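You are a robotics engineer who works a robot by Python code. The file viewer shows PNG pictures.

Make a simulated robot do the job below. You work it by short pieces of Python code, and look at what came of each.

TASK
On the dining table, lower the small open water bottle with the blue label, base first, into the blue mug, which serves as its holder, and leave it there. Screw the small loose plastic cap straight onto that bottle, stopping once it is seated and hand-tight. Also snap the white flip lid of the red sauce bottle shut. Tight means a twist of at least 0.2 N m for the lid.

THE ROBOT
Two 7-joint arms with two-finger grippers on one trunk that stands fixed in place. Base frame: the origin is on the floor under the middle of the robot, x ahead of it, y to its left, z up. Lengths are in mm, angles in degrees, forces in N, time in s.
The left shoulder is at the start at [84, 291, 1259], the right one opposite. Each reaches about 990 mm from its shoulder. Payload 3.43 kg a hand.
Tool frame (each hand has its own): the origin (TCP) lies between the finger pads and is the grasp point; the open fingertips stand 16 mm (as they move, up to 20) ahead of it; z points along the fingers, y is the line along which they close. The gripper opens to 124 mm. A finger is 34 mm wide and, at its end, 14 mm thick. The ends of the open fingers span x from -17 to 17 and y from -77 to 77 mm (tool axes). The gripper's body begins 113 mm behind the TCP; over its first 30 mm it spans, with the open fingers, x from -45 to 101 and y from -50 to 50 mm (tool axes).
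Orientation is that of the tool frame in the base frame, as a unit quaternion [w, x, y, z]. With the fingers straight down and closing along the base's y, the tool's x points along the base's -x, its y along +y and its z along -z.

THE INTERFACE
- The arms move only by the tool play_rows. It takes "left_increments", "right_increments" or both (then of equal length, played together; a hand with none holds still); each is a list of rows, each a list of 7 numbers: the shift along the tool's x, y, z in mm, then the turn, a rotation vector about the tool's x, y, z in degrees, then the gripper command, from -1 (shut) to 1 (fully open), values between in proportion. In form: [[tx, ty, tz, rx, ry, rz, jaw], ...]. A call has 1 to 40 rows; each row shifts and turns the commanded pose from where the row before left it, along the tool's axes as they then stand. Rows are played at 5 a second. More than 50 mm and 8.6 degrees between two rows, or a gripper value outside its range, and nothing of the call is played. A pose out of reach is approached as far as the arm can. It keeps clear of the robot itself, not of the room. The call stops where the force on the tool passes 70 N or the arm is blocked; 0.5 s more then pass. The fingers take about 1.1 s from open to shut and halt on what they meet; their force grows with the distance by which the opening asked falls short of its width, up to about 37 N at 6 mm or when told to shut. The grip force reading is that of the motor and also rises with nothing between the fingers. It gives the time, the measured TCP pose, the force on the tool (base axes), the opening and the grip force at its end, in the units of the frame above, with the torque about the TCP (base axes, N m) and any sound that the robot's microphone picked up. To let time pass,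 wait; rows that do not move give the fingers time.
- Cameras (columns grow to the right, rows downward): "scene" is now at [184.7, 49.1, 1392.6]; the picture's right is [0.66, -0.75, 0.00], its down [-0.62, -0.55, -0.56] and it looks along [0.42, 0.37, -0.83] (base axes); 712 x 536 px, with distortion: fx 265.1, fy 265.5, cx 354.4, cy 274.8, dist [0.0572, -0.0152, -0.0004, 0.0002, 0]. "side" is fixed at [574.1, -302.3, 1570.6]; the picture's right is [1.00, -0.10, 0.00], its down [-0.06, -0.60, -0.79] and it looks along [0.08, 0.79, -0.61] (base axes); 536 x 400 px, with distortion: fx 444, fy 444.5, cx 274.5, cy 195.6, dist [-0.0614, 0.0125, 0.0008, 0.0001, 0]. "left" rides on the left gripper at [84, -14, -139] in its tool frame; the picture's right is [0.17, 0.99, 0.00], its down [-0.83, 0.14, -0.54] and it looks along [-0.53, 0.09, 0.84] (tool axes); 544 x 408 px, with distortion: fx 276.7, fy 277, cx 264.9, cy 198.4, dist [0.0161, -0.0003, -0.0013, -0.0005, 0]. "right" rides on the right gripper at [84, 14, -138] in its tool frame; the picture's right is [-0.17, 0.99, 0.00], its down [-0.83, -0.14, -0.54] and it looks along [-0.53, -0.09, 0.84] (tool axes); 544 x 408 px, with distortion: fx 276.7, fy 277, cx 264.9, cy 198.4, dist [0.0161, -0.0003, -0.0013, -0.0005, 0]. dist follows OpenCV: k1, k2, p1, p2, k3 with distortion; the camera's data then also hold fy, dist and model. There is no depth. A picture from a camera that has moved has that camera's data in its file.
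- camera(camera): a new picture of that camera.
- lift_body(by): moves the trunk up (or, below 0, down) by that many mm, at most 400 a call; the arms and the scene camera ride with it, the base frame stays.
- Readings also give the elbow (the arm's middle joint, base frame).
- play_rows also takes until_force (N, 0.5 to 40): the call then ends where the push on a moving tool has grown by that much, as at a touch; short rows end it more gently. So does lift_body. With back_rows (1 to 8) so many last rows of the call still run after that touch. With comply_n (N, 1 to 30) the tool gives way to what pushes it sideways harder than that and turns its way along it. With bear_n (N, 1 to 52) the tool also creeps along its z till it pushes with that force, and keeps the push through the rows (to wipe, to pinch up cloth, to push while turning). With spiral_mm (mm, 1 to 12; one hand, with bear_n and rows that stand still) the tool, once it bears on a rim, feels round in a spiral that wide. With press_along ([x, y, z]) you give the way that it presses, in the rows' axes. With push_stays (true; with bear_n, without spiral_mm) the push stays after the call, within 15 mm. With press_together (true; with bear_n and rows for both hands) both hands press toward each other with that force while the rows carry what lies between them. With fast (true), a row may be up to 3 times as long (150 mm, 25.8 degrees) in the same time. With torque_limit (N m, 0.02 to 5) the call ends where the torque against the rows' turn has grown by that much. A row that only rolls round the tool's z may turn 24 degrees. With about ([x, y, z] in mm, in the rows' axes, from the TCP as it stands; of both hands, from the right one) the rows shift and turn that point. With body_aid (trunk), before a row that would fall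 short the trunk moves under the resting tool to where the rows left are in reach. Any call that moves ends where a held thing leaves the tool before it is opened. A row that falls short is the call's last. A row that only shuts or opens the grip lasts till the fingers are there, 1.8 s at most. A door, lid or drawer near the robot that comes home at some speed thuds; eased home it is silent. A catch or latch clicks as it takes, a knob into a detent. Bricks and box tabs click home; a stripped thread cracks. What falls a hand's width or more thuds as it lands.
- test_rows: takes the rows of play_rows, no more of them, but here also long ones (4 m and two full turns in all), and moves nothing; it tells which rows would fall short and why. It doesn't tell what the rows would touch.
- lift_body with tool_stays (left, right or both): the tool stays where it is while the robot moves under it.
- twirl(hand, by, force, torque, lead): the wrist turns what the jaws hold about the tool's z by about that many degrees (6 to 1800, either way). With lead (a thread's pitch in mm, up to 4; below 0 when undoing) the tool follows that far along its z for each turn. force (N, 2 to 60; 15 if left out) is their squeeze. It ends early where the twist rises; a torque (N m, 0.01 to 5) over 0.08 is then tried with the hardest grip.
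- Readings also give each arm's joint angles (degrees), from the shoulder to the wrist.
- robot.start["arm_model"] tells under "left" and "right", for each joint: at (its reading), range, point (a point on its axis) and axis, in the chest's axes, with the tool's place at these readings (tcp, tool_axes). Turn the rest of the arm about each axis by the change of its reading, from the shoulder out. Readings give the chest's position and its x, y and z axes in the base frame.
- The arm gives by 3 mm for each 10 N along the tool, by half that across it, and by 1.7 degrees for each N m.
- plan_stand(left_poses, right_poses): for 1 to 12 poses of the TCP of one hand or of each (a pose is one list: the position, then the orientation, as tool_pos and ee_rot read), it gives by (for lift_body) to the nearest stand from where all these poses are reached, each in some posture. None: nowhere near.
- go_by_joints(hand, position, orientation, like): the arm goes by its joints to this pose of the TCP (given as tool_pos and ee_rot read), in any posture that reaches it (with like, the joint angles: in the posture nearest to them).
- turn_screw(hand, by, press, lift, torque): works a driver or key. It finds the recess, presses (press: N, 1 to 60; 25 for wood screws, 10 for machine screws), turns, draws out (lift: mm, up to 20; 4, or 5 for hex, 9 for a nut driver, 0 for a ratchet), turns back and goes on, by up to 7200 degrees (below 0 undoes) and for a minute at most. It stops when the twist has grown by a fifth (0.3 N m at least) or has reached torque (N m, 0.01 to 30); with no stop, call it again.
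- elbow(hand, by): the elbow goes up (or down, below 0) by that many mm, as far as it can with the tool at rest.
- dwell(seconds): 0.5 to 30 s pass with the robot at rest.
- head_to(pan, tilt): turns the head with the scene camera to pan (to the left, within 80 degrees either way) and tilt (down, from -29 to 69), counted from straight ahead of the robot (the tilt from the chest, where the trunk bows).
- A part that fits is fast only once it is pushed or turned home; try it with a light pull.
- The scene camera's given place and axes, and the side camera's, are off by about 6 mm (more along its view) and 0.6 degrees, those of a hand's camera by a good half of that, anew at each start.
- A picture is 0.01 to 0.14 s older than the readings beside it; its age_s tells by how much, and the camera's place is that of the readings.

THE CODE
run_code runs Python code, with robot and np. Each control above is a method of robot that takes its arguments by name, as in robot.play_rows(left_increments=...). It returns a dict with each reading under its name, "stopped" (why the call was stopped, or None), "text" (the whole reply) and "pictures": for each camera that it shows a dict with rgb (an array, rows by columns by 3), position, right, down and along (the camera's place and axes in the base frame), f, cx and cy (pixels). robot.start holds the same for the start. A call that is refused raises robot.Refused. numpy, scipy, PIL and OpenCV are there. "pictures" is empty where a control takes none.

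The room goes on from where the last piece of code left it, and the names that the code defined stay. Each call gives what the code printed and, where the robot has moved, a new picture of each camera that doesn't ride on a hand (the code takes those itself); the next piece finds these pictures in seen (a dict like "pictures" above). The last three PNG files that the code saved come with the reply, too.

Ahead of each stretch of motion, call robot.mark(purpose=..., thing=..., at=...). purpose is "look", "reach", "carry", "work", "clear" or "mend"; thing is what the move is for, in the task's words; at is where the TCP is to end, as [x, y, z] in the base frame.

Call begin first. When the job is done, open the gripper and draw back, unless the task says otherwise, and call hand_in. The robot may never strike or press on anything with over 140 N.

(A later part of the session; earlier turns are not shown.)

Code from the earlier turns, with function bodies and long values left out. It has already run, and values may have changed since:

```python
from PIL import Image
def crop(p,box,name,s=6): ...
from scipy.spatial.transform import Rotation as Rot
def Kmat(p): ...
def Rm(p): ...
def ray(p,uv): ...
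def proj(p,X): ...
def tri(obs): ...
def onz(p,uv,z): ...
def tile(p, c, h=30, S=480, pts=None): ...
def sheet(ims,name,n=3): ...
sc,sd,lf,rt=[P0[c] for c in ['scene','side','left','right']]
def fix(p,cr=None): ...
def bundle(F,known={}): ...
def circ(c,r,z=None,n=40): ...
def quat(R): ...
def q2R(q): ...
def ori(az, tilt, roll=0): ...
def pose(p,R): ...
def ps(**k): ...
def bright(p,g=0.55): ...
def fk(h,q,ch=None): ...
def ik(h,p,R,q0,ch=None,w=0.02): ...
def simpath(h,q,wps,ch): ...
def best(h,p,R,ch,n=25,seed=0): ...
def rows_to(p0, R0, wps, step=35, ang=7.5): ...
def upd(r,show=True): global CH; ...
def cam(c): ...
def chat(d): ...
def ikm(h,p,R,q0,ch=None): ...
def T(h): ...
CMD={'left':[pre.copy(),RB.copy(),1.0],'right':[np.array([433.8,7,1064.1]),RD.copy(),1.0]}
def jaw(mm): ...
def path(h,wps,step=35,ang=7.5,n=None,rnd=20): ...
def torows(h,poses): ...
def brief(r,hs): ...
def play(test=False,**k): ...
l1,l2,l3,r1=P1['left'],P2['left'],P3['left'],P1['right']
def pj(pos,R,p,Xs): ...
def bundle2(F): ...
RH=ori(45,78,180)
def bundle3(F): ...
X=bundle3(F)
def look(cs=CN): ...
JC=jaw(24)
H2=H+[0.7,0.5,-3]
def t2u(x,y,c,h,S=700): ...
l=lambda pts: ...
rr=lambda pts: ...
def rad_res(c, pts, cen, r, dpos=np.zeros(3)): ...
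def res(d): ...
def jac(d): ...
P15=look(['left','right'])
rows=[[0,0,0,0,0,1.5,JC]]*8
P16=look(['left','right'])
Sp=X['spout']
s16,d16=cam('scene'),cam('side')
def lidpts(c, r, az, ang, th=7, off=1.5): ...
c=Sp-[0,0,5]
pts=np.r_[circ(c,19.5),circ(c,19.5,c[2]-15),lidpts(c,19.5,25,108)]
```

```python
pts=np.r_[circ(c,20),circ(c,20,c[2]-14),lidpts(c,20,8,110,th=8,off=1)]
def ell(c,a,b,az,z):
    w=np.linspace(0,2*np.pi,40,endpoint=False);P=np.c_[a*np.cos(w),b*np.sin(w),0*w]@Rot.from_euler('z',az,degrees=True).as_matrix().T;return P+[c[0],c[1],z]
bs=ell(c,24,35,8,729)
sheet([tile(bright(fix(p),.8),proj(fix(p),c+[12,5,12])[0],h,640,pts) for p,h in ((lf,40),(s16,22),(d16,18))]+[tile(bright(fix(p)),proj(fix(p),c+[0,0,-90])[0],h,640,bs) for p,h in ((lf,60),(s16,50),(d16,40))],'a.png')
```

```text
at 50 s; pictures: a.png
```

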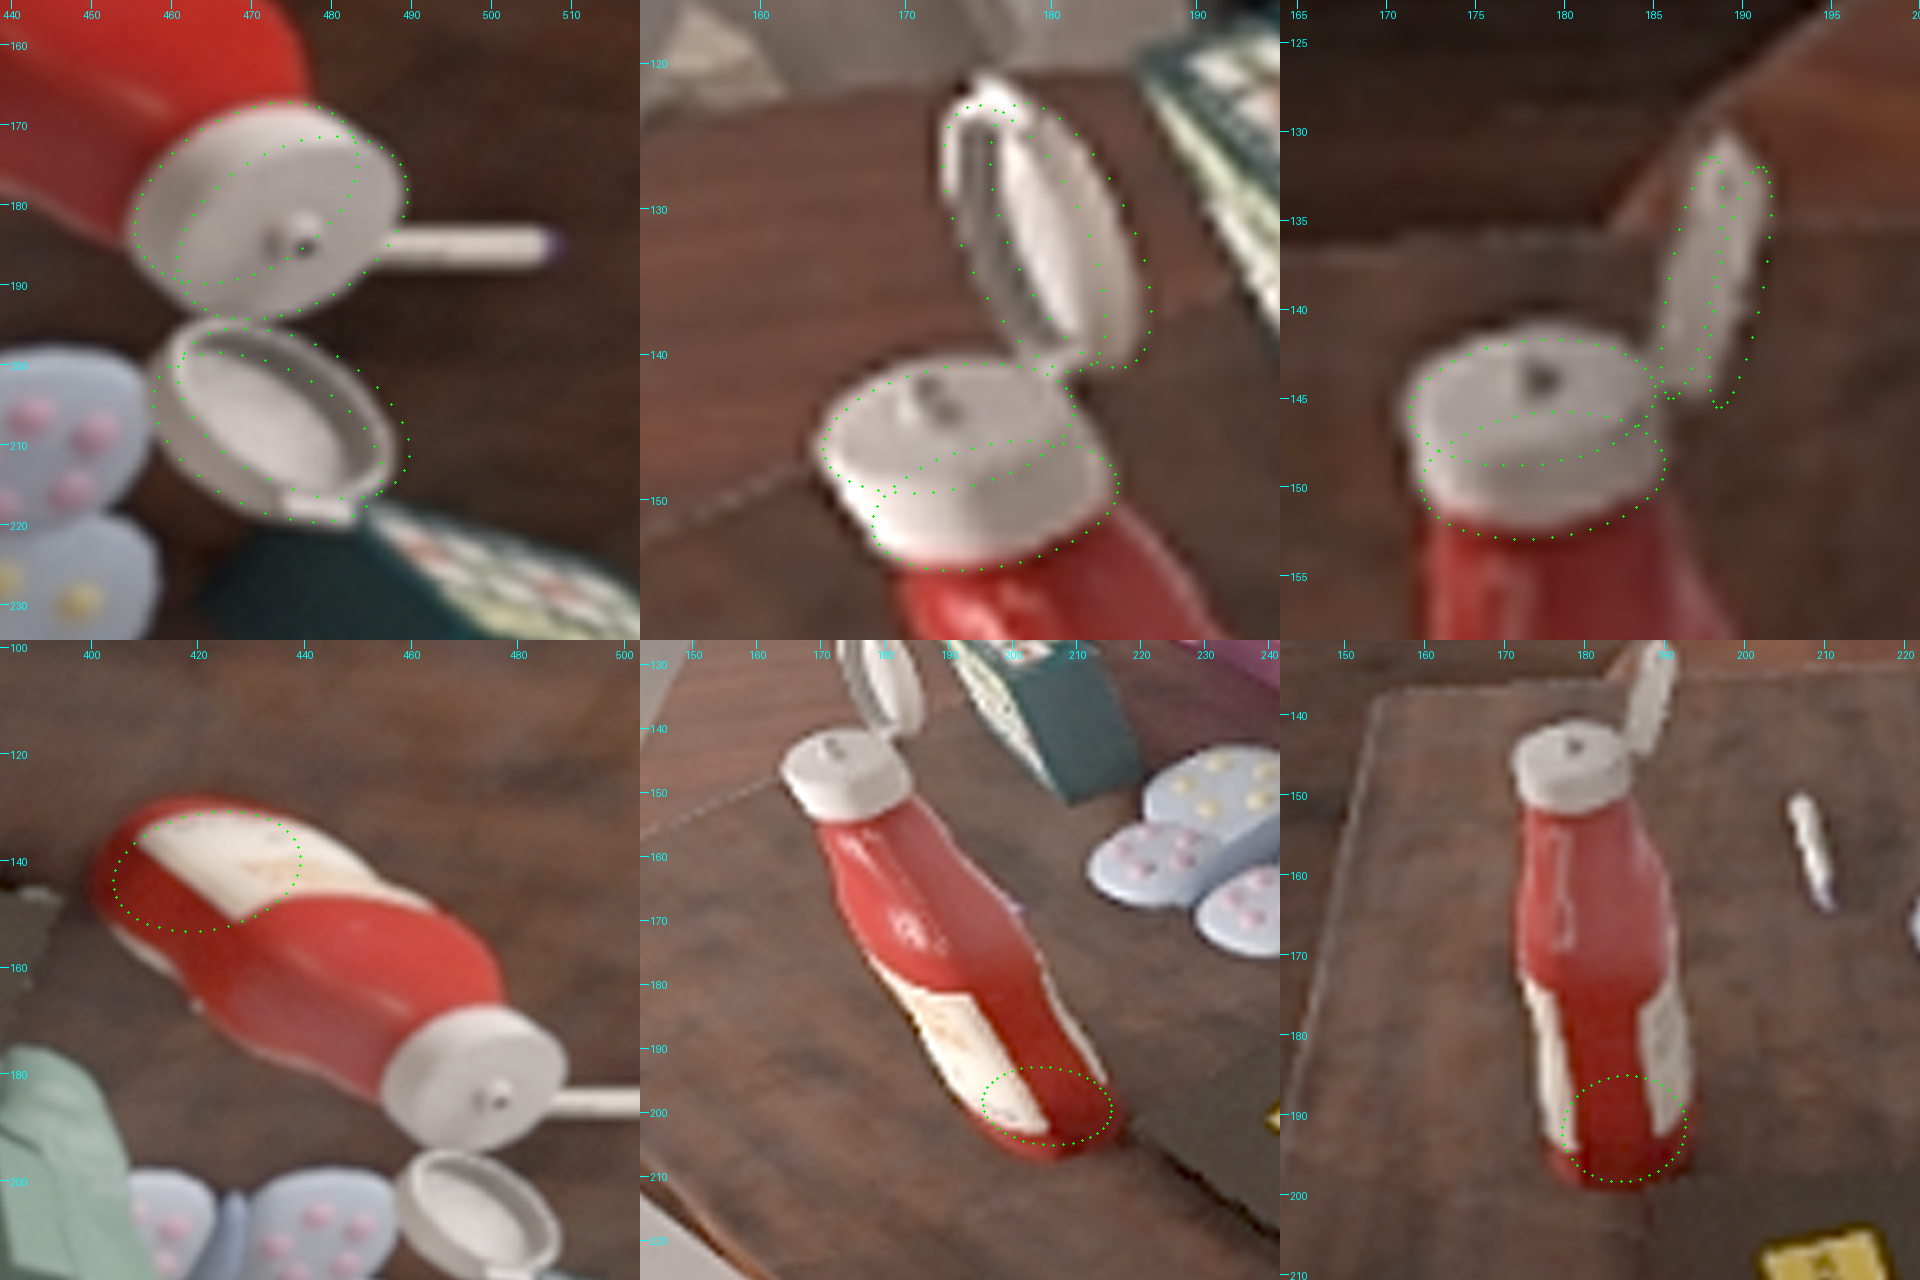

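```python
CMD['left']=[*T('left'),JC]
AZ=7;cS=np.array([400.5,831,897.])
def lidtcp(th,c,az=AZ,rho=32,gap=0):
    e=np.array([np.cos(np.radians(az)),np.sin(np.radians(az)),0]);z=np.array([0,0,1.]);a=np.radians(th)
    u=-e*np.cos(a)+z*np.sin(a);n=e*np.sin(a)+z*np.cos(a)
    return c+e*21+u*rho+n*(13.5+gap)+e*8-z*6+z*19.5
print([lidtcp(t,cS).round() for t in (125,110,90,60,30,0)])
p0,R0,_=CMD['left'];print('yaw',np.degrees(np.arctan2(-R0[1,0],-R0[0,0])))
for yaw in (-83,-173,7):
  for lean in (0,10,20):
    Rk=Rot.from_rotvec(-np.radians(lean)*np.array([np.cos(np.radians(AZ)),np.sin(np.radians(AZ)),0])).as_matrix()@ori(yaw,0)
    wp=[(p0+[0,0,40],R0,-1,1),((600,450,1000),ori(-246+(yaw+246)*.4,0),-1,4),((520,700,980),ori(-246+(yaw+246)*.8,0),-1,4),((485,841,940),Rk,-1,3)]+[(lidtcp(t,cS),Rk,-1,1) for t in (110,90,60,30,0)]
    print(yaw,lean,robot.test_rows(left_increments=rows_to(p0,R0,wp))['text'])
```

```text
[array([458., 838., 929.]), array([453., 837., 936.]), array([443., 836., 942.]), array([425., 834., 945.]), array([408., 832., 938.]), array([398., 831., 924.])]
yaw 113.6687488899587
-83 0 left hand would fall short: row 7, 8, 9, 10, 11, 12, 13, 14, 15, 16, 17 (row 7: joint 1, 5 at its end (1 is at the shoulder); short by 44.0 mm and 11.0 degrees; another posture of the arm reaches the last pose; with body_aid the robot looks for a place from which the rows are in reach)
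-83 10 left hand would fall short: row 7, 8, 9, 10, 11, 12, 13, 14, 15, 16, 17 (row 7: joint 1, 5 at its end (1 is at the shoulder); short by 44.0 mm and 11.0 degrees; another posture of the arm reaches the last pose; with body_aid the robot looks for a place from which the rows are in reach)
-83 20 left hand would fall short: row 7, 8, 9, 10, 11, 12, 13, 14, 15, 16, 17 (row 7: joint 1, 5 at its end (1 is at the shoulder); short by 44.0 mm and 11.0 degrees; another posture of the arm reaches the last pose; with body_aid the robot looks for a place from which the rows are in reach)
-173 0 left hand would fall short: row 7, 8, 9, 10, 11, 12, 13, 14, 15, 16, 17 (row 7: joint 1, 5 at its end (1 is at the shoulder); short by 44.0 mm and 5.0 degrees; another posture of the arm reaches the last pose; with body_aid the robot looks for a place from which the rows are in reach)
-173 10 left hand would fall short: row 7, 8, 9, 10, 11, 12, 13, 14, 15, 16, 17 (row 7: joint 1, 5 at its end (1 is at the shoulder); short by 44.0 mm and 5.0 degrees; another posture of the arm reaches the last pose; with body_aid the robot looks for a place from which the rows are in reach)
-173 20 left hand would fall short: row 7, 8, 9, 10, 11, 12, 13, 14, 15, 16, 17 (row 7: joint 1, 5 at its end (1 is at the shoulder); short by 44.0 mm and 5.0 degrees; another posture of the arm reaches the last pose; with body_aid the robot looks for a place from which the rows are in reach)
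7 0 left hand would fall short: row 7, 8, 9, 10, 11, 12, 13, 14, 15, 16, 17 (row 7: joint 1, 5 at its end (1 is at the shoulder); short by 44.0 mm and 16.0 degrees; another posture of the arm reaches the last pose; with body_aid the robot looks for a place from which the rows are in reach)
7 10 left hand would fall short: row 7, 8, 9, 10, 11, 12, 13, 14, 15, 16, 17 (row 7: joint 1, 5 at its end (1 is at the shoulder); short by 44.0 mm and 16.0 degrees; another posture of the arm reaches the last pose; with body_aid the robot looks for a place from which the rows are in reach)
7 20 left hand would fall short: row 7, 8, 9, 10, 11, 12, 13, 14, 15, 16, 17 (row 7: joint 1, 5 at its end (1 is at the shoulder); short by 44.0 mm and 16.0 degrees; another posture of the arm reaches the last pose; with body_aid the robot looks for a place from which the rows are in reach)
at 50 s; pictures: scene, side
```

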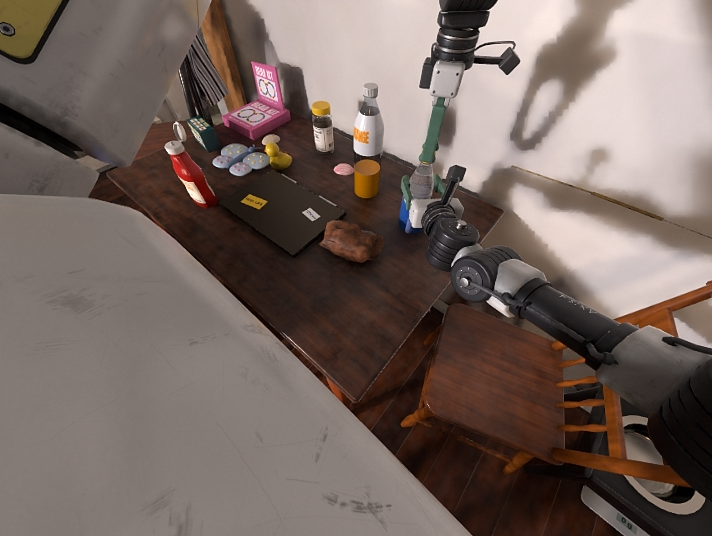

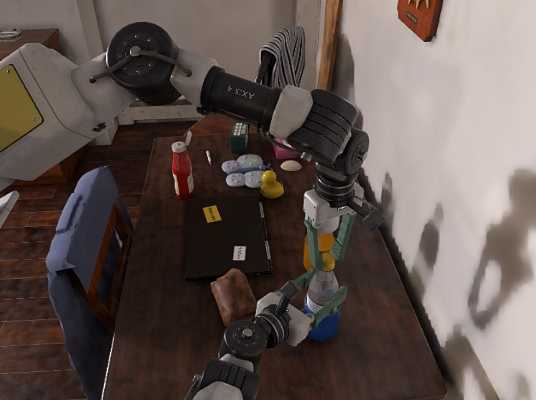

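```python
ex=np.array([np.cos(np.radians(AZ)),np.sin(np.radians(AZ)),0])
for d in (0,100,160):
  for lean in (0,15,25):
    Rk=Rot.from_rotvec(np.radians(lean)*ex).as_matrix()@ori(-83,0)
    for nm,q in (('normal',np.array([150,65,-125,50,-70,15,-20.])),('flipped',np.array([-5,132,-26,62,-40,58,10.]))):
        if nm=='flipped' and lean:continue
        out=[]
        for p in [(485,841,940),lidtcp(60,cS),lidtcp(0,cS)]:
            q,e=ikm('left',np.array(p,float),Rk,q,chat(d));out.append((round(e,1),q.round().astype(int).tolist()))
        print(d,lean,nm,out)
```

```text
0 0 normal [(np.float64(13.3), [158, 62, -146, 38, -83, 29, -22]), (np.float64(44.4), [167, 71, -146, 47, -83, 20, -21]), (np.float64(49.2), [166, 74, -146, 48, -83, 19, -22])]
0 0 flipped [(np.float64(0.0), [-10, 128, -10, 52, -49, 56, 5]), (np.float64(0.0), [8, 124, -18, 66, -55, 46, 1]), (np.float64(0.0), [15, 121, -23, 72, -54, 41, 2])]
0 15 normal [(np.float64(0.1), [167, 66, -146, 57, -83, 7, -8]), (np.float64(45.6), [169, 71, -146, 58, -83, 5, -11]), (np.float64(54.1), [169, 74, -146, 61, -83, 2, -11])]
0 25 normal [(np.float64(2.2), [169, 68, -146, 68, -83, -5, 0]), (np.float64(49.9), [169, 71, -146, 67, -83, -7, -2]), (np.float64(58.5), [169, 75, -146, 71, -83, -10, -1])]
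100 0 normal [(np.float64(0.1), [129, 56, -141, 22, -76, 42, -24]), (np.float64(0.0), [149, 74, -137, 50, -80, 18, -18]), (np.float64(0.0), [151, 80, -136, 57, -80, 12, -17])]
100 0 flipped [(np.float64(0.0), [-29, 125, -4, 51, -37, 52, 15]), (np.float64(0.0), [-11, 119, -10, 64, -45, 41, 8]), (np.float64(0.0), [-5, 115, -14, 69, -46, 36, 6])]
100 15 normal [(np.float64(0.0), [142, 68, -132, 55, -75, 4, -6]), (np.float64(0.0), [155, 79, -135, 69, -81, -6, -5]), (np.float64(0.0), [153, 85, -132, 74, -82, -10, -4])]
100 25 normal [(np.float64(0.0), [143, 69, -132, 65, -75, -9, 2]), (np.float64(0.0), [154, 80, -135, 78, -81, -17, 4]), (np.float64(0.0), [152, 85, -132, 83, -82, -21, 4])]
160 0 normal [(np.float64(0.1), [116, 54, -142, 19, -67, 48, -17]), (np.float64(0.0), [132, 72, -131, 48, -73, 21, -16]), (np.float64(0.0), [131, 78, -128, 55, -71, 16, -15])]
160 0 flipped [(np.float64(0.0), [-42, 125, -2, 48, -25, 52, 23]), (np.float64(0.0), [-26, 119, -7, 62, -34, 41, 15]), (np.float64(0.0), [-22, 115, -8, 66, -36, 36, 12])]
160 15 normal [(np.float64(0.0), [127, 66, -127, 51, -69, 5, -6]), (np.float64(0.0), [136, 78, -128, 67, -73, -4, -3]), (np.float64(0.0), [133, 82, -125, 72, -72, -7, -3])]
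160 25 normal [(np.float64(0.0), [127, 67, -126, 60, -69, -9, 2]), (np.float64(0.0), [135, 78, -128, 75, -73, -16, 5]), (np.float64(0.0), [132, 82, -126, 80, -72, -19, 5])]
at 50 s; pictures: none, as the robot has not moved
```

```python
p0,R0,_=CMD['left']
robot.mark(purpose='clear',thing='capped water bottle in the blue mug',at=(p0+[0,0,40]).round().tolist())
zs=[0,0,1,8,20,32,38,40,40,40,40,40];jl=[38,50]+[56]*10
bs_=[0,0,0,0,0,2,14,38,66,92,110,118];jr=[54.3,54.3,70,84]+[92]*8
r=play(left=[[p0+[0,0,z],R0,jaw(j)] for z,j in zip(zs,jl)],right=[[H2-RH[:,2]*b,RH,jaw(j)] for b,j in zip(bs_,jr)])
P17=look()
sheet([tile(P17['left'],(266,150),70,700),tile(P17['right'],(250,50),30,700),tile(P17['side'],(323,295),55,700),tile(P17['right'],(272,150),150,700)],'a.png',2)
```

```text
t 53.0 stopped None
  left {'tool_pos': [736.0, 294.3, 995.7], 'ee_rot': [0.001, 0.838, -0.546, 0.001], 'force': [-0.7, 0.1, -0.4], 'ft_torque': [-0.01, -0.02, 0.0], 'finger_gap': 55.6, 'grasp_force': 0.1, 'joint angles': [154.7, 11.7, -138.9, 56.1, -71.3, 47.0, -116.8], 'elbow': [441.0, 345.9, 1333.0]}
  right {'tool_pos': [652.7, 214.4, 888.1], 'ee_rot': [-0.238, 0.72, 0.29, 0.584], 'force': [-0.5, -0.1, -0.1], 'ft_torque': [0.02, -0.02, -0.01], 'finger_gap': 91.5, 'grasp_force': 0.1, 'joint angles': [105.7, 5.0, -107.5, 92.2, 21.3, -44.1, -106.2], 'elbow': [456.5, -296.0, 1029.2]}
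  > left joints allow a turn about the tool's z of: [60.0, -290.0]
  > right joints allow a turn about the tool's z of: [180.0, -80.0]
taken
at 53 s; pictures: scene, side, a.png
```

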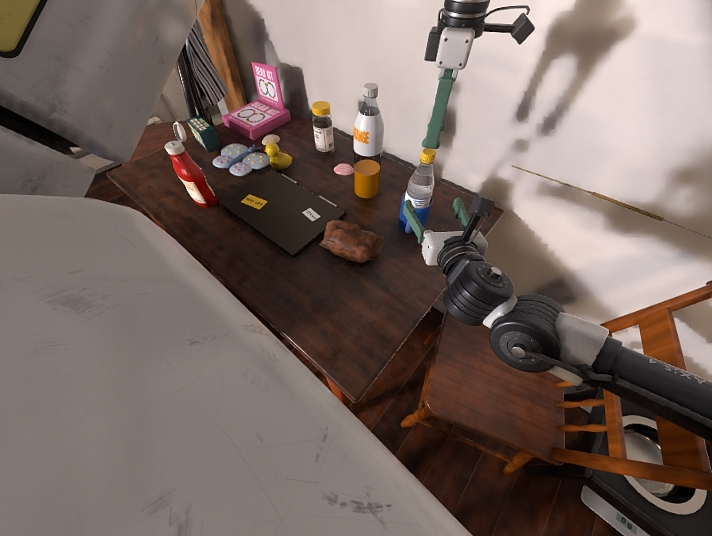

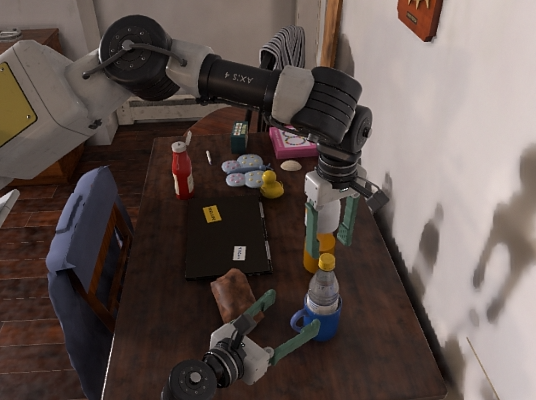

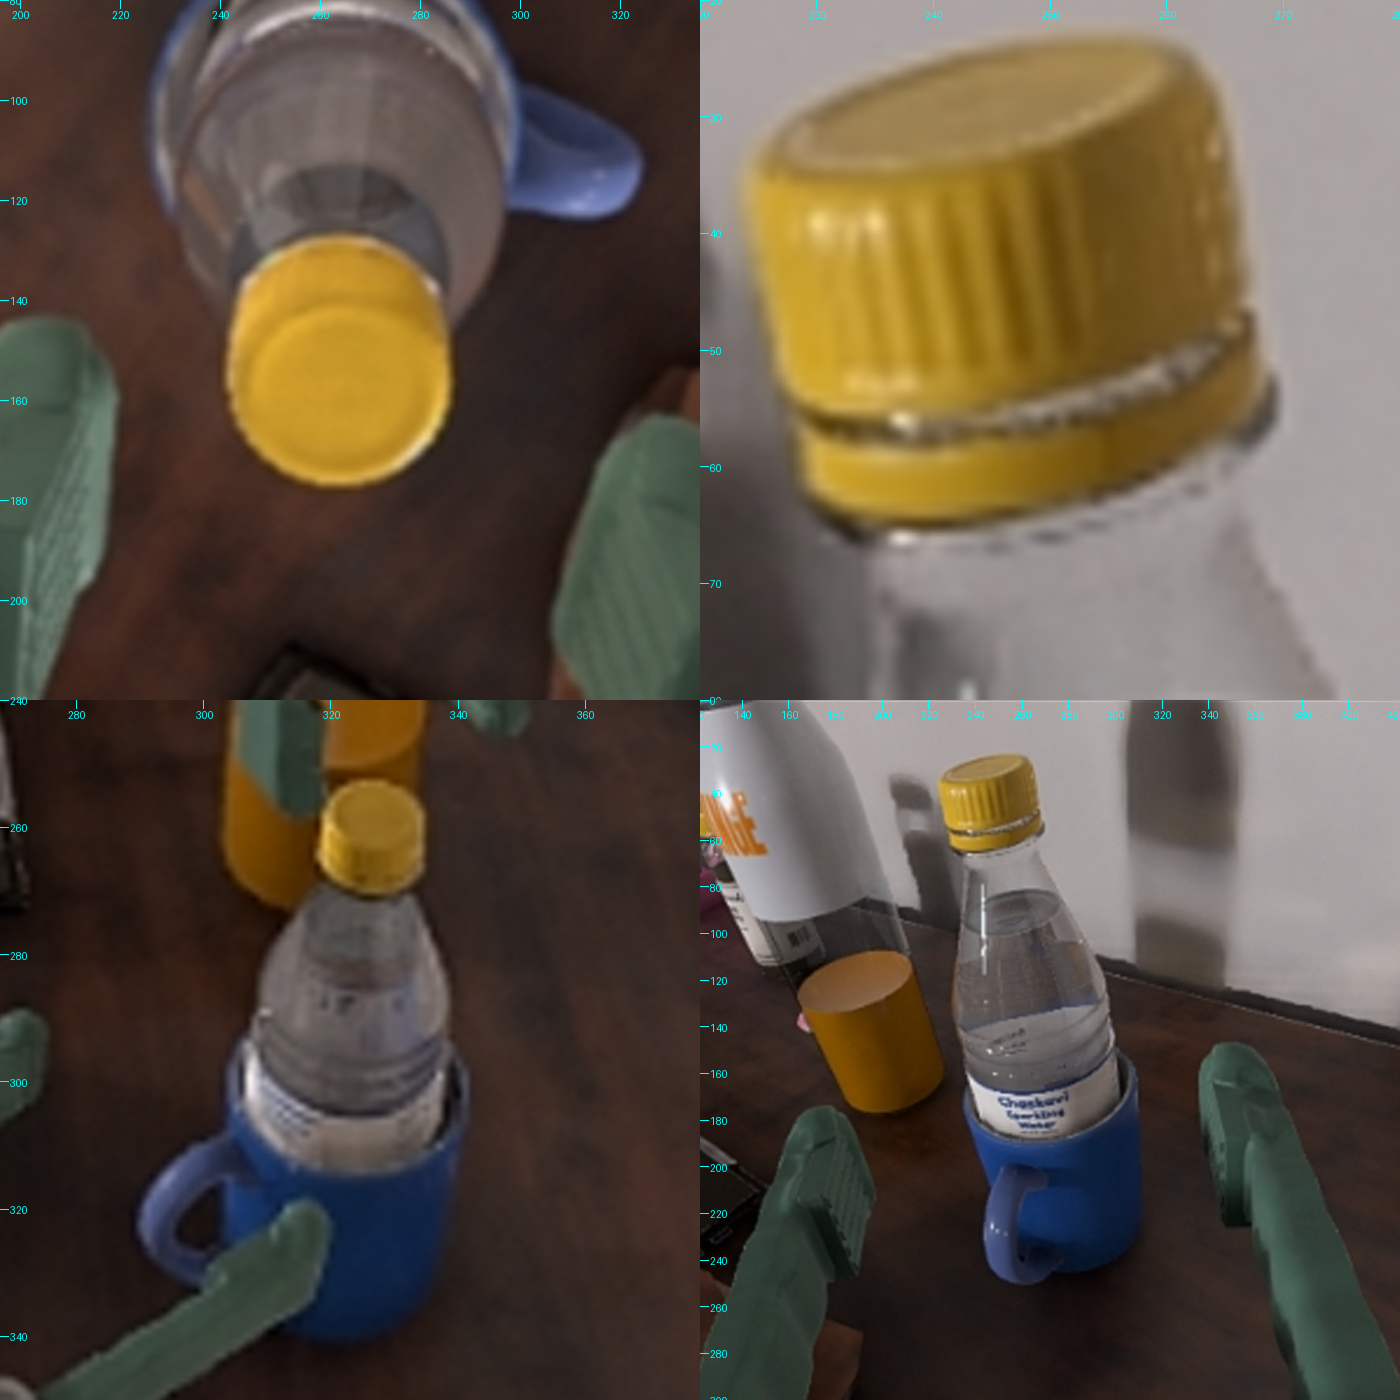

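```python
robot.mark(purpose='reach',thing='white flip lid of the red sauce bottle',at=[468,839,934])
r=upd(robot.lift_body(by=120))
CMD['left']=[*T('left'),jaw(56)];CMD['right']=[*T('right'),jaw(92)]
p0,R0,_=CMD['left']
for lean in (0,6):
    Rk=Rot.from_rotvec(np.radians(lean)*ex).as_matrix()@ori(-83,0)
    wp=[((600,480,1075),ori(-185,0),-1,5),((505,730,1000),ori(-115,0),-1,5),((478,835,945),Rk,-1,3)]+[(lidtcp(t,cS),Rk,-1,1) for t in (110,90,60,30,0,-15)]
    print(lean,robot.test_rows(left_increments=rows_to(p0,R0,wp))['text'])
```

```text
clock: 55.0
left_tool_pos: [735.3, 295.9, 1116.9]
left_ee_rot: [-0.001, 0.837, -0.547, 0.004]
left_force: [-0.7, 1.0, 1.0]
left_ft_torque: [0.0, -0.02, -0.03]
left_finger_gap: 55.6
left_grasp_force: 0.0
left_joint angles: [147.5, 7.5, -145.8, 49.4, -68.0, 54.0, -117.8]
left_elbow: [427.1, 321.8, 1441.0]
right_tool_pos: [652.0, 214.9, 1008.4]
right_ee_rot: [-0.235, 0.72, 0.292, 0.584]
right_force: [0.5, -0.5, -0.1]
right_ft_torque: [-0.03, 0.0, -0.03]
right_finger_gap: 91.5
right_grasp_force: 0.1
right_joint angles: [90.4, 6.0, -93.8, 89.7, 15.1, -39.6, -116.9]
right_elbow: [420.3, -296.7, 1093.0]
trunk travel left (down, up): [-435.0, 156.0]
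chest position: [63.3, -0.1, 1287.0]
chest axes: [[0.8772, -0.0001, -0.4802], [0.0, 1.0, -0.0002], [0.4802, 0.0001, 0.8772]]
head pan, tilt: [41.4, 56.0]
0 every row is in reach
6 every row is in reach
at 55 s; pictures: scene, side
```

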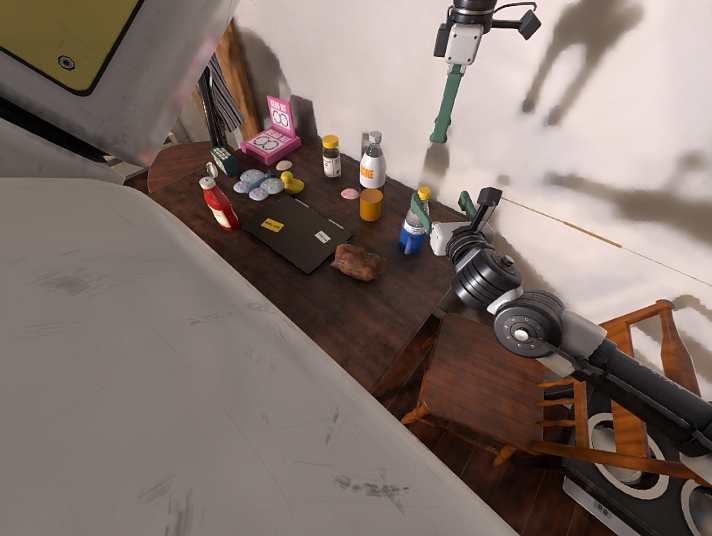

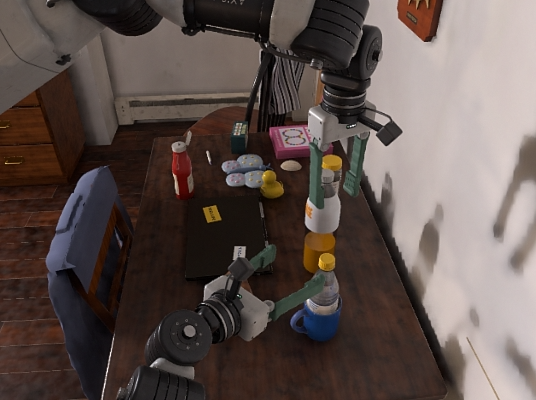

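```python
RK=ori(-83,0)
r=play(left=path('left',[((600,480,1075),ori(-185,0),jaw(25)),((505,730,1000),ori(-115,0),-1),((478,836,945),RK,-1)],step=35,ang=8))
P18=look()
p,R=T('left')
tip=np.array([p+R@[x,y,19.5] for x in (-17,0,17) for y in (-14,0,14)])
pts=np.r_[circ(cS,20),circ(cS,20,cS[2]-14),lidpts(cS,20,7,109,th=7.5,off=1),tip]
sheet([tile(fix(P18['left']),(220,180),140,700,pts),tile(fix(P18['left']),proj(fix(P18['left']),cS+[15,0,15])[0],65,700,pts),tile(bright(fix(P18['side']),.8),(190,140),28,700,pts),tile(bright(fix(P18['scene']),.8),(218,172),28,700,pts)],'a.png',2)
```

```text
t 60.2 stopped None
  left {'tool_pos': [476.2, 834.8, 947.0], 'ee_rot': [-0.001, 0.662, 0.75, -0.001], 'force': [0.1, 0.0, -0.7], 'ft_torque': [-0.03, -0.03, 0.02], 'finger_gap': 0.1, 'grasp_force': 33.8, 'joint angles': [130.7, 59.5, -139.1, 30.5, -74.0, 36.0, -19.4], 'elbow': [293.3, 610.4, 1299.8]}
  > left joints allow a turn about the tool's z of: [150.0, -200.0]
taken
at 60 s; pictures: scene, side, a.png
```

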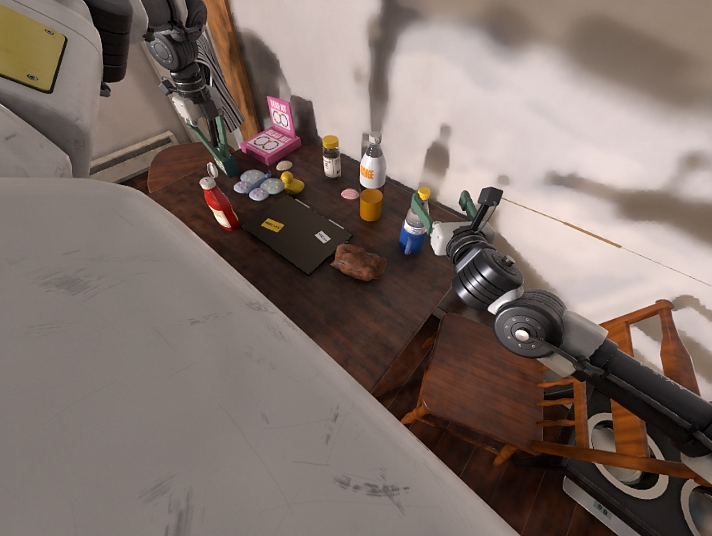

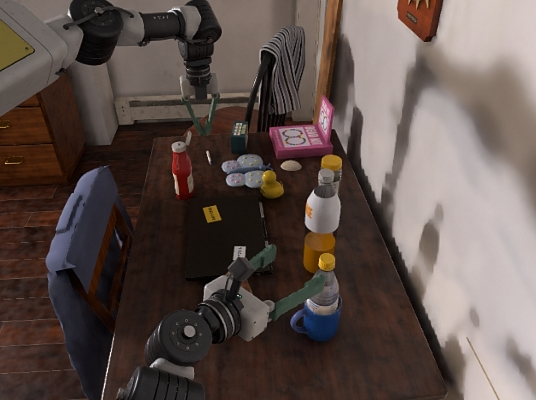

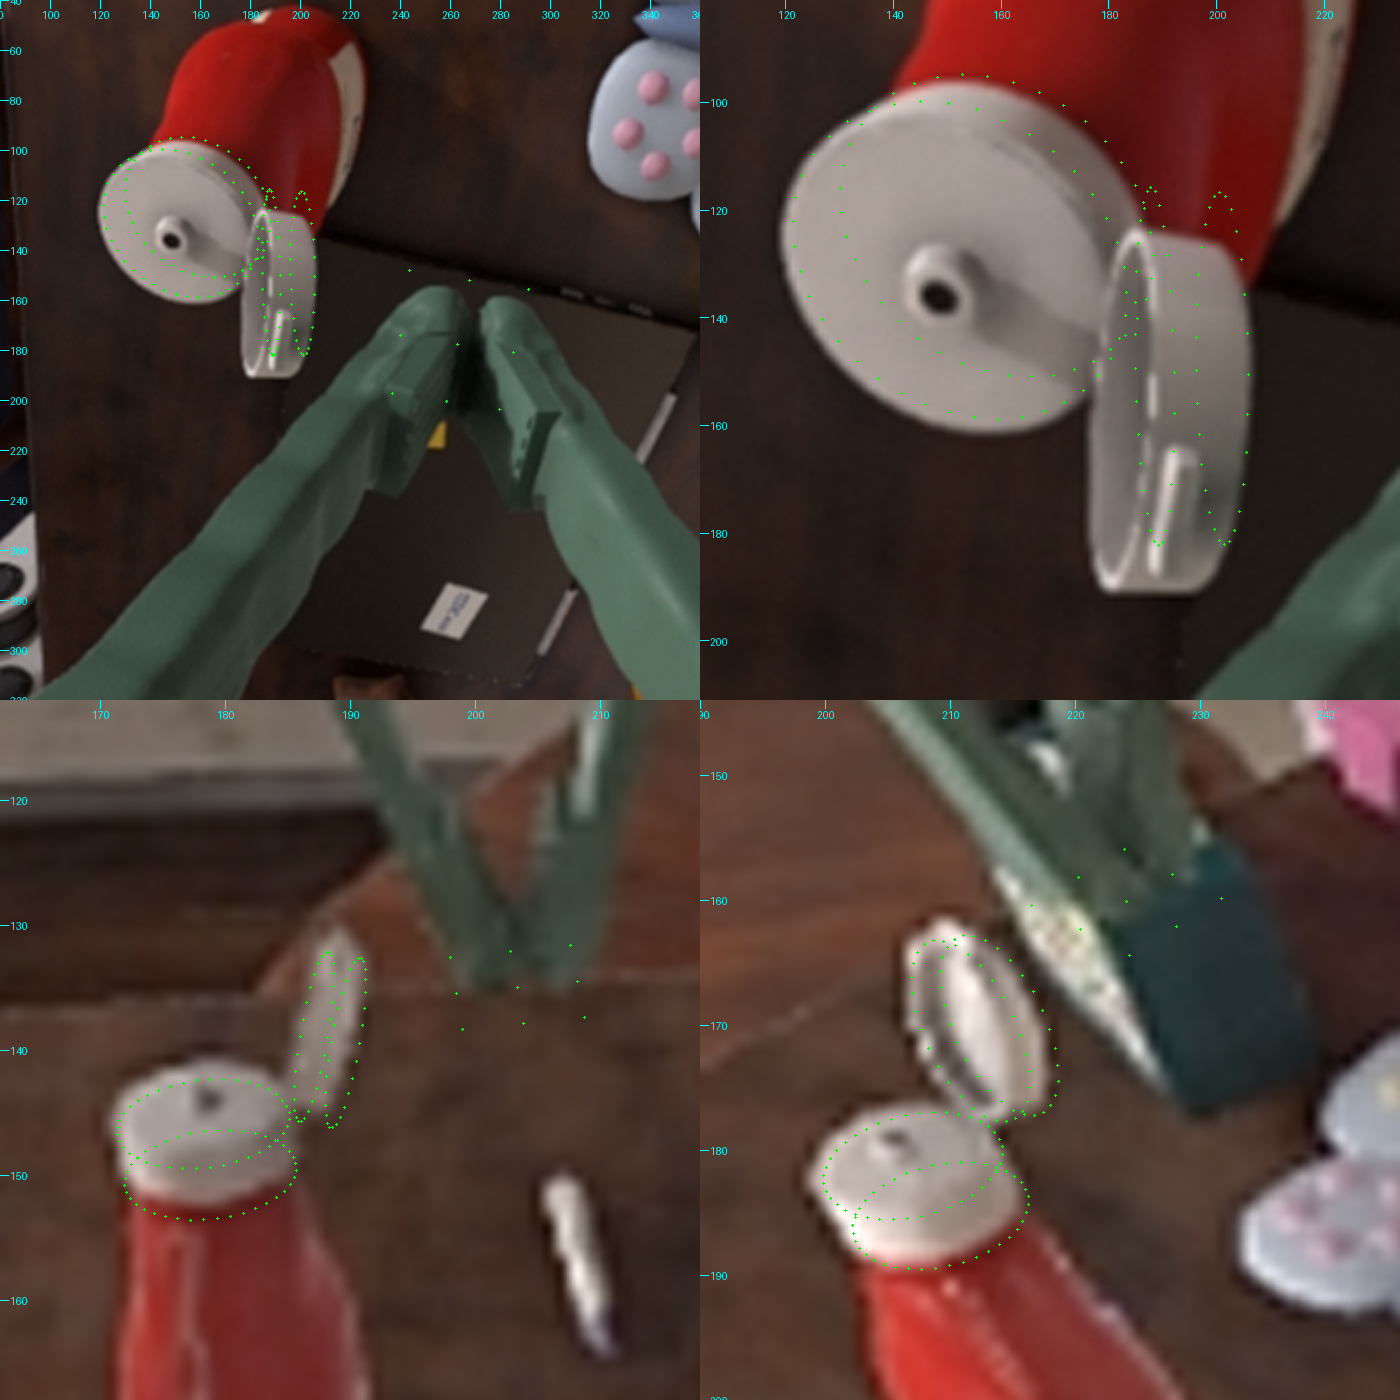

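```python
AZ=1;cS=np.array([400.5,830.5,898.5])
def lidtcp(th,rho=34):
    e=np.array([np.cos(np.radians(AZ)),np.sin(np.radians(AZ)),0]);z=np.array([0,0,1.]);a=np.radians(th)
    u=-e*np.cos(a)+z*np.sin(a);n=e*np.sin(a)+z*np.cos(a)
    return cS+e*21+u*rho+n*(8+6.5)+e*7.5-z*6.5+z*15.5
off=CMD['left'][0]-T('left')[0];print('commanded - measured',off)
off=off*0.8
pts=np.r_[circ(cS,20),circ(cS,20,cS[2]-14),lidpts(cS,20,AZ,108,th=8,off=1)]
t0=tile(fix(P18['left']),proj(fix(P18['left']),cS+[15,0,15])[0],65,700,pts)
RK=ori(-89,0)
robot.mark(purpose='work',thing='fold the white flip lid of the red sauce bottle shut',at=lidtcp(0).round().tolist())
r=play(left=path('left',[(lidtcp(t)+off,RK,-1) for t in (130,120,110,100,90,80)],step=7,rnd=2))
P19=look()
pts=np.r_[circ(cS,20),circ(cS,20,cS[2]-14),lidpts(cS,20,AZ,76,th=8,off=1)]
sheet([t0,tile(fix(P19['left']),proj(fix(P19['left']),cS+[15,0,15])[0],80,700,pts),tile(bright(fix(P19['side']),.8),(185,145),28,700,pts),tile(bright(fix(P19['scene']),.8),(212,176),28,700,pts)],'a.png',2)
```

```text
commanded - measured [ 1.8  1.2 -2. ]
t 62.7 stopped None
  left {'tool_pos': [438.2, 831.6, 942.9], 'ee_rot': [-0.002, 0.7, 0.714, -0.001], 'force': [-0.3, -0.8, 0.7], 'ft_torque': [0.04, 0.02, -0.03], 'finger_gap': 0.1, 'grasp_force': 33.5, 'joint angles': [139.5, 70.2, -135.0, 46.2, -76.3, 22.1, -22.8], 'elbow': [227.7, 645.2, 1312.3]}
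  > left joints allow a turn about the tool's z of: [150.0, -200.0]
taken
at 63 s; pictures: scene, side, a.png
```

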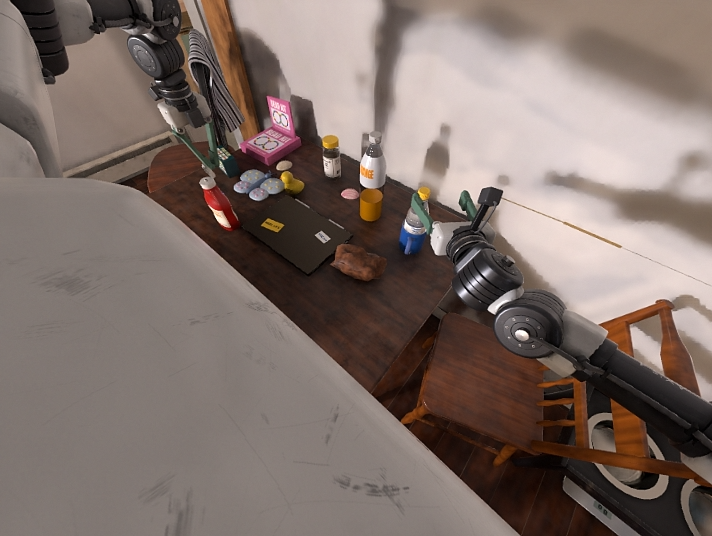

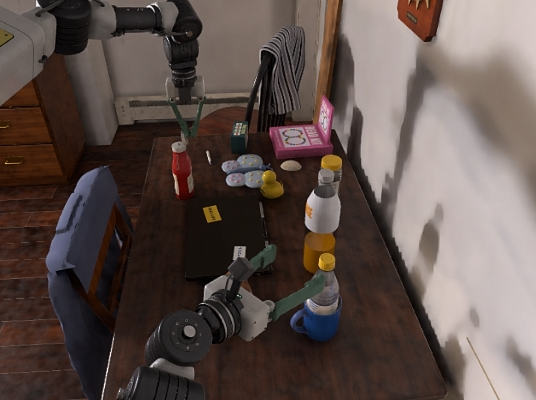

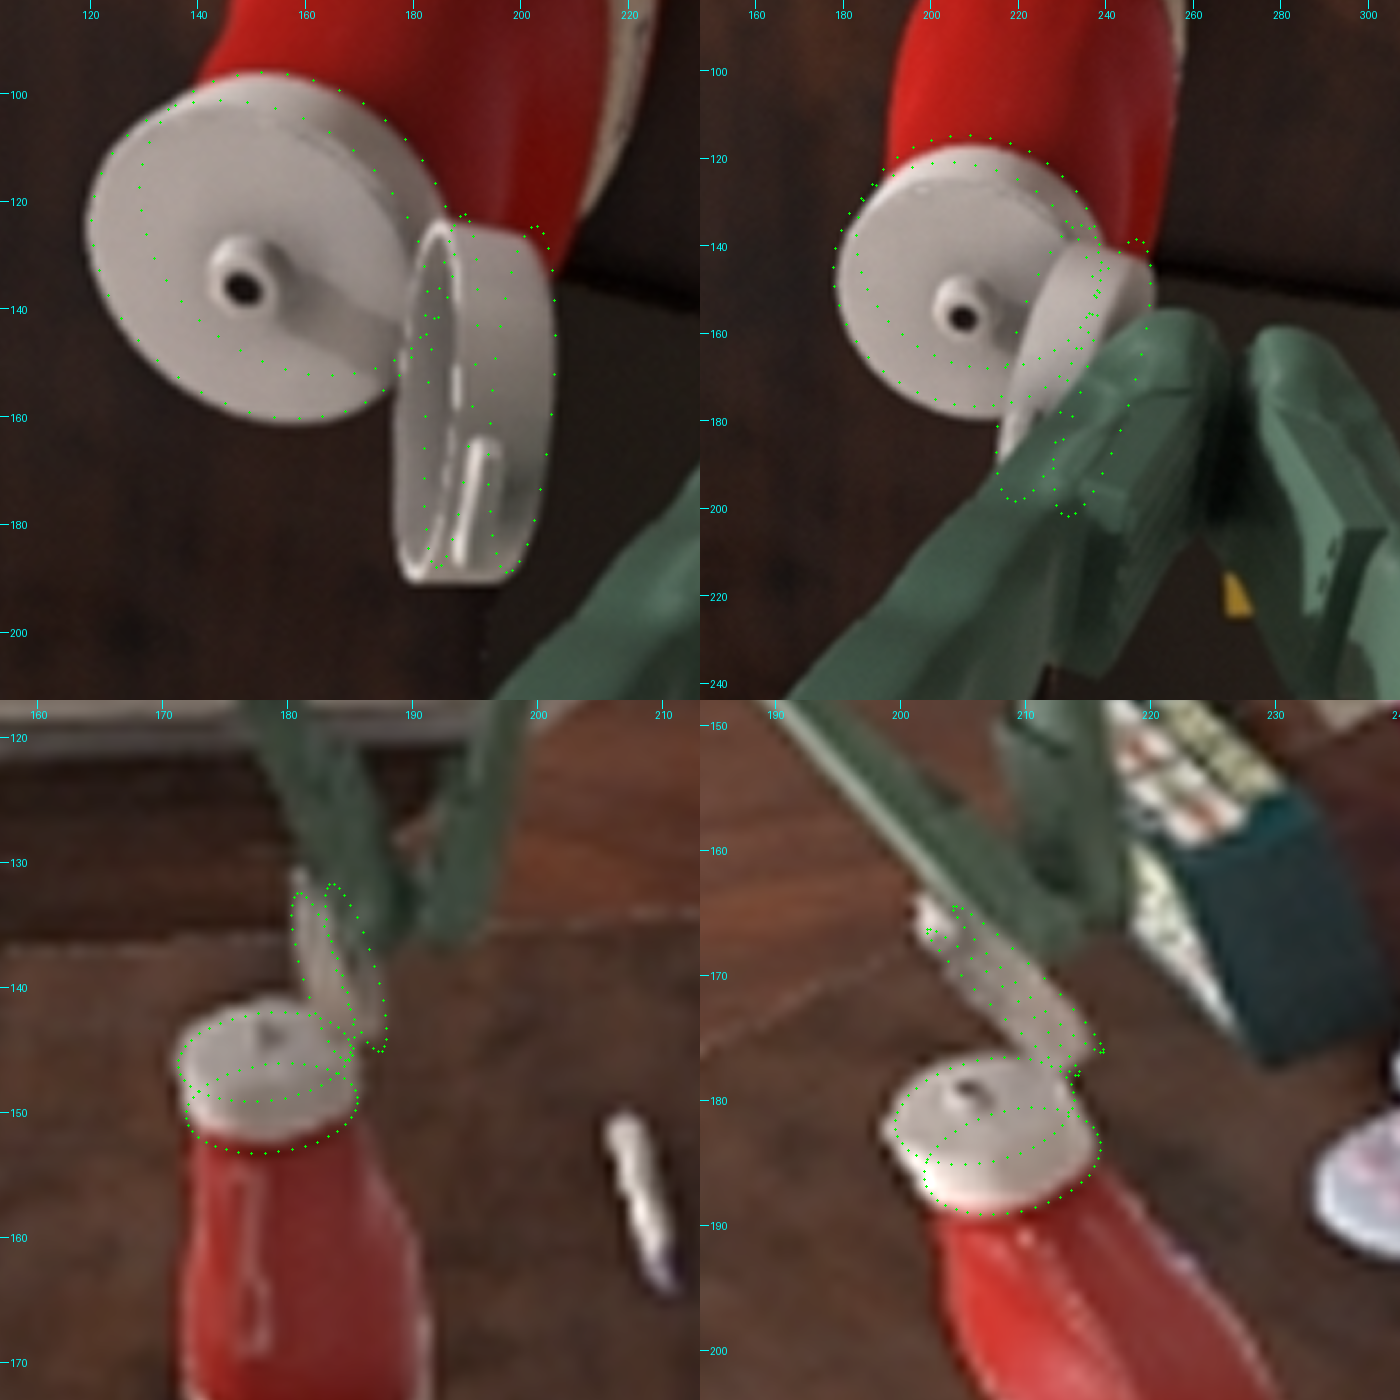

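```python
off=np.array([0.5,-0.5,-0.5])
ps_=[[lidtcp(t,33.5)+off,RK,-1] for t in (76,70,63,56,49,42,35,28,22,16,11,7)]
e_=lidtcp(0,33.5)+off
ps_+=[[e_+[0,0,dz],RK,-1] for dz in (2.5,1,0,-1,-2,-3,-4,-5,-6,-7,-8)]
r=play(left=ps_,until_force=18)
P20=look()
pts=np.r_[circ(cS,20,cS[2]-14),circ(cS,20,cS[2]+8)]
sheet([tile(fix(P20['left']),(270,170),70,700,pts),tile(bright(fix(P20['side']),.8),(180,145),24,700,pts),tile(bright(fix(P20['scene']),.8),(207,178),24,700,pts)],'a.png',3)
```

```text
t 67.8 stopped stopped in row 23 (left hand): the force on the tool changed by as much as was asked; the commanded pose now lies on the row's line, as far along as the tool got
  left {'tool_pos': [395.2, 830.0, 925.2], 'ee_rot': [-0.002, 0.7, 0.714, 0.0], 'force': [0.2, 1.2, 3.6], 'ft_torque': [0.02, -0.02, 0.02], 'finger_gap': 0.1, 'grasp_force': 31.3, 'joint angles': [140.7, 79.4, -128.1, 55.5, -78.7, 12.3, -22.8], 'elbow': [177.5, 665.2, 1294.7]}
  > left joints allow a turn about the tool's z of: [150.0, -190.0]
  > heard: click
  > stopped in row 23 (left hand): the force on the tool changed by as much as was asked; the commanded pose now lies on the row's line, as far along as the tool got
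taken
at 68 s; pictures: scene, side
```

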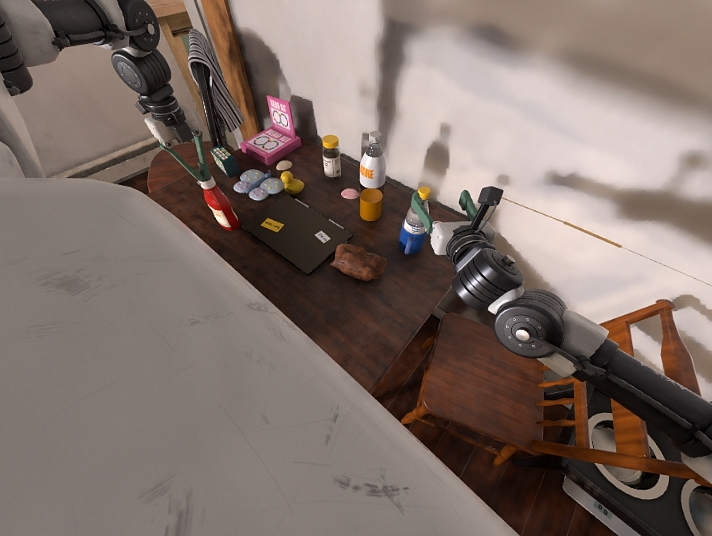

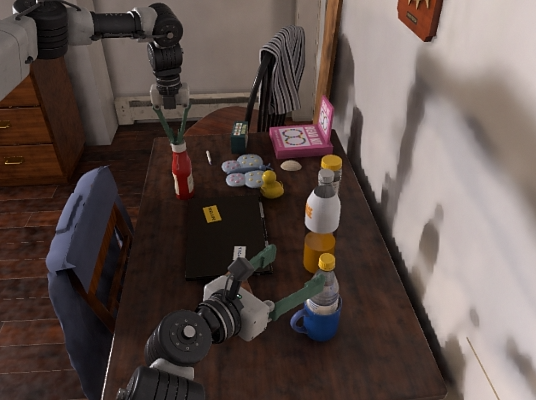

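```python
p0,R0,_=CMD['left']
robot.mark(purpose='clear',thing='red sauce bottle',at=[390,825,1015])
r=play(left=path('left',[(p0+[0,0,20],R0,-1),((390,825,1015),R0,1)],step=18,rnd=5))
P21=look()
sheet([tile(P21['left'],proj(fix(P21['left']),cS)[0],40,640),tile(bright(P21['side'],.8),(180,146),16,640),tile(bright(P21['scene'],.9),(207,181),16,640),
tile(fix(P21['left']),proj(fix(P21['left']),cS)[0],40,640,pts),tile(bright(fix(P21['side']),.8),(180,146),16,640,pts),tile(P21['right'],(272,204),204,640)],'f.png',3)
d=np.abs(P21['side']['rgb'].astype(int)-sd['rgb']).clip(0,85).astype(np.uint8)*3
Image.fromarray(np.hstack([sd['rgb'],P21['side']['rgb'],d])).save('g.png')
```

```text
8 rows: left hand would fall short: row 5, 6, 7, 8 (row 5: joint 3, 5 at its end (1 is at the shoulder); short by 4.0 mm and 0.0 degrees; another posture of the arm reaches the last pose; with body_aid the robot looks for a place from which the rows are in reach)
taken
at 68 s; pictures: scene, side, f.png, g.png
```

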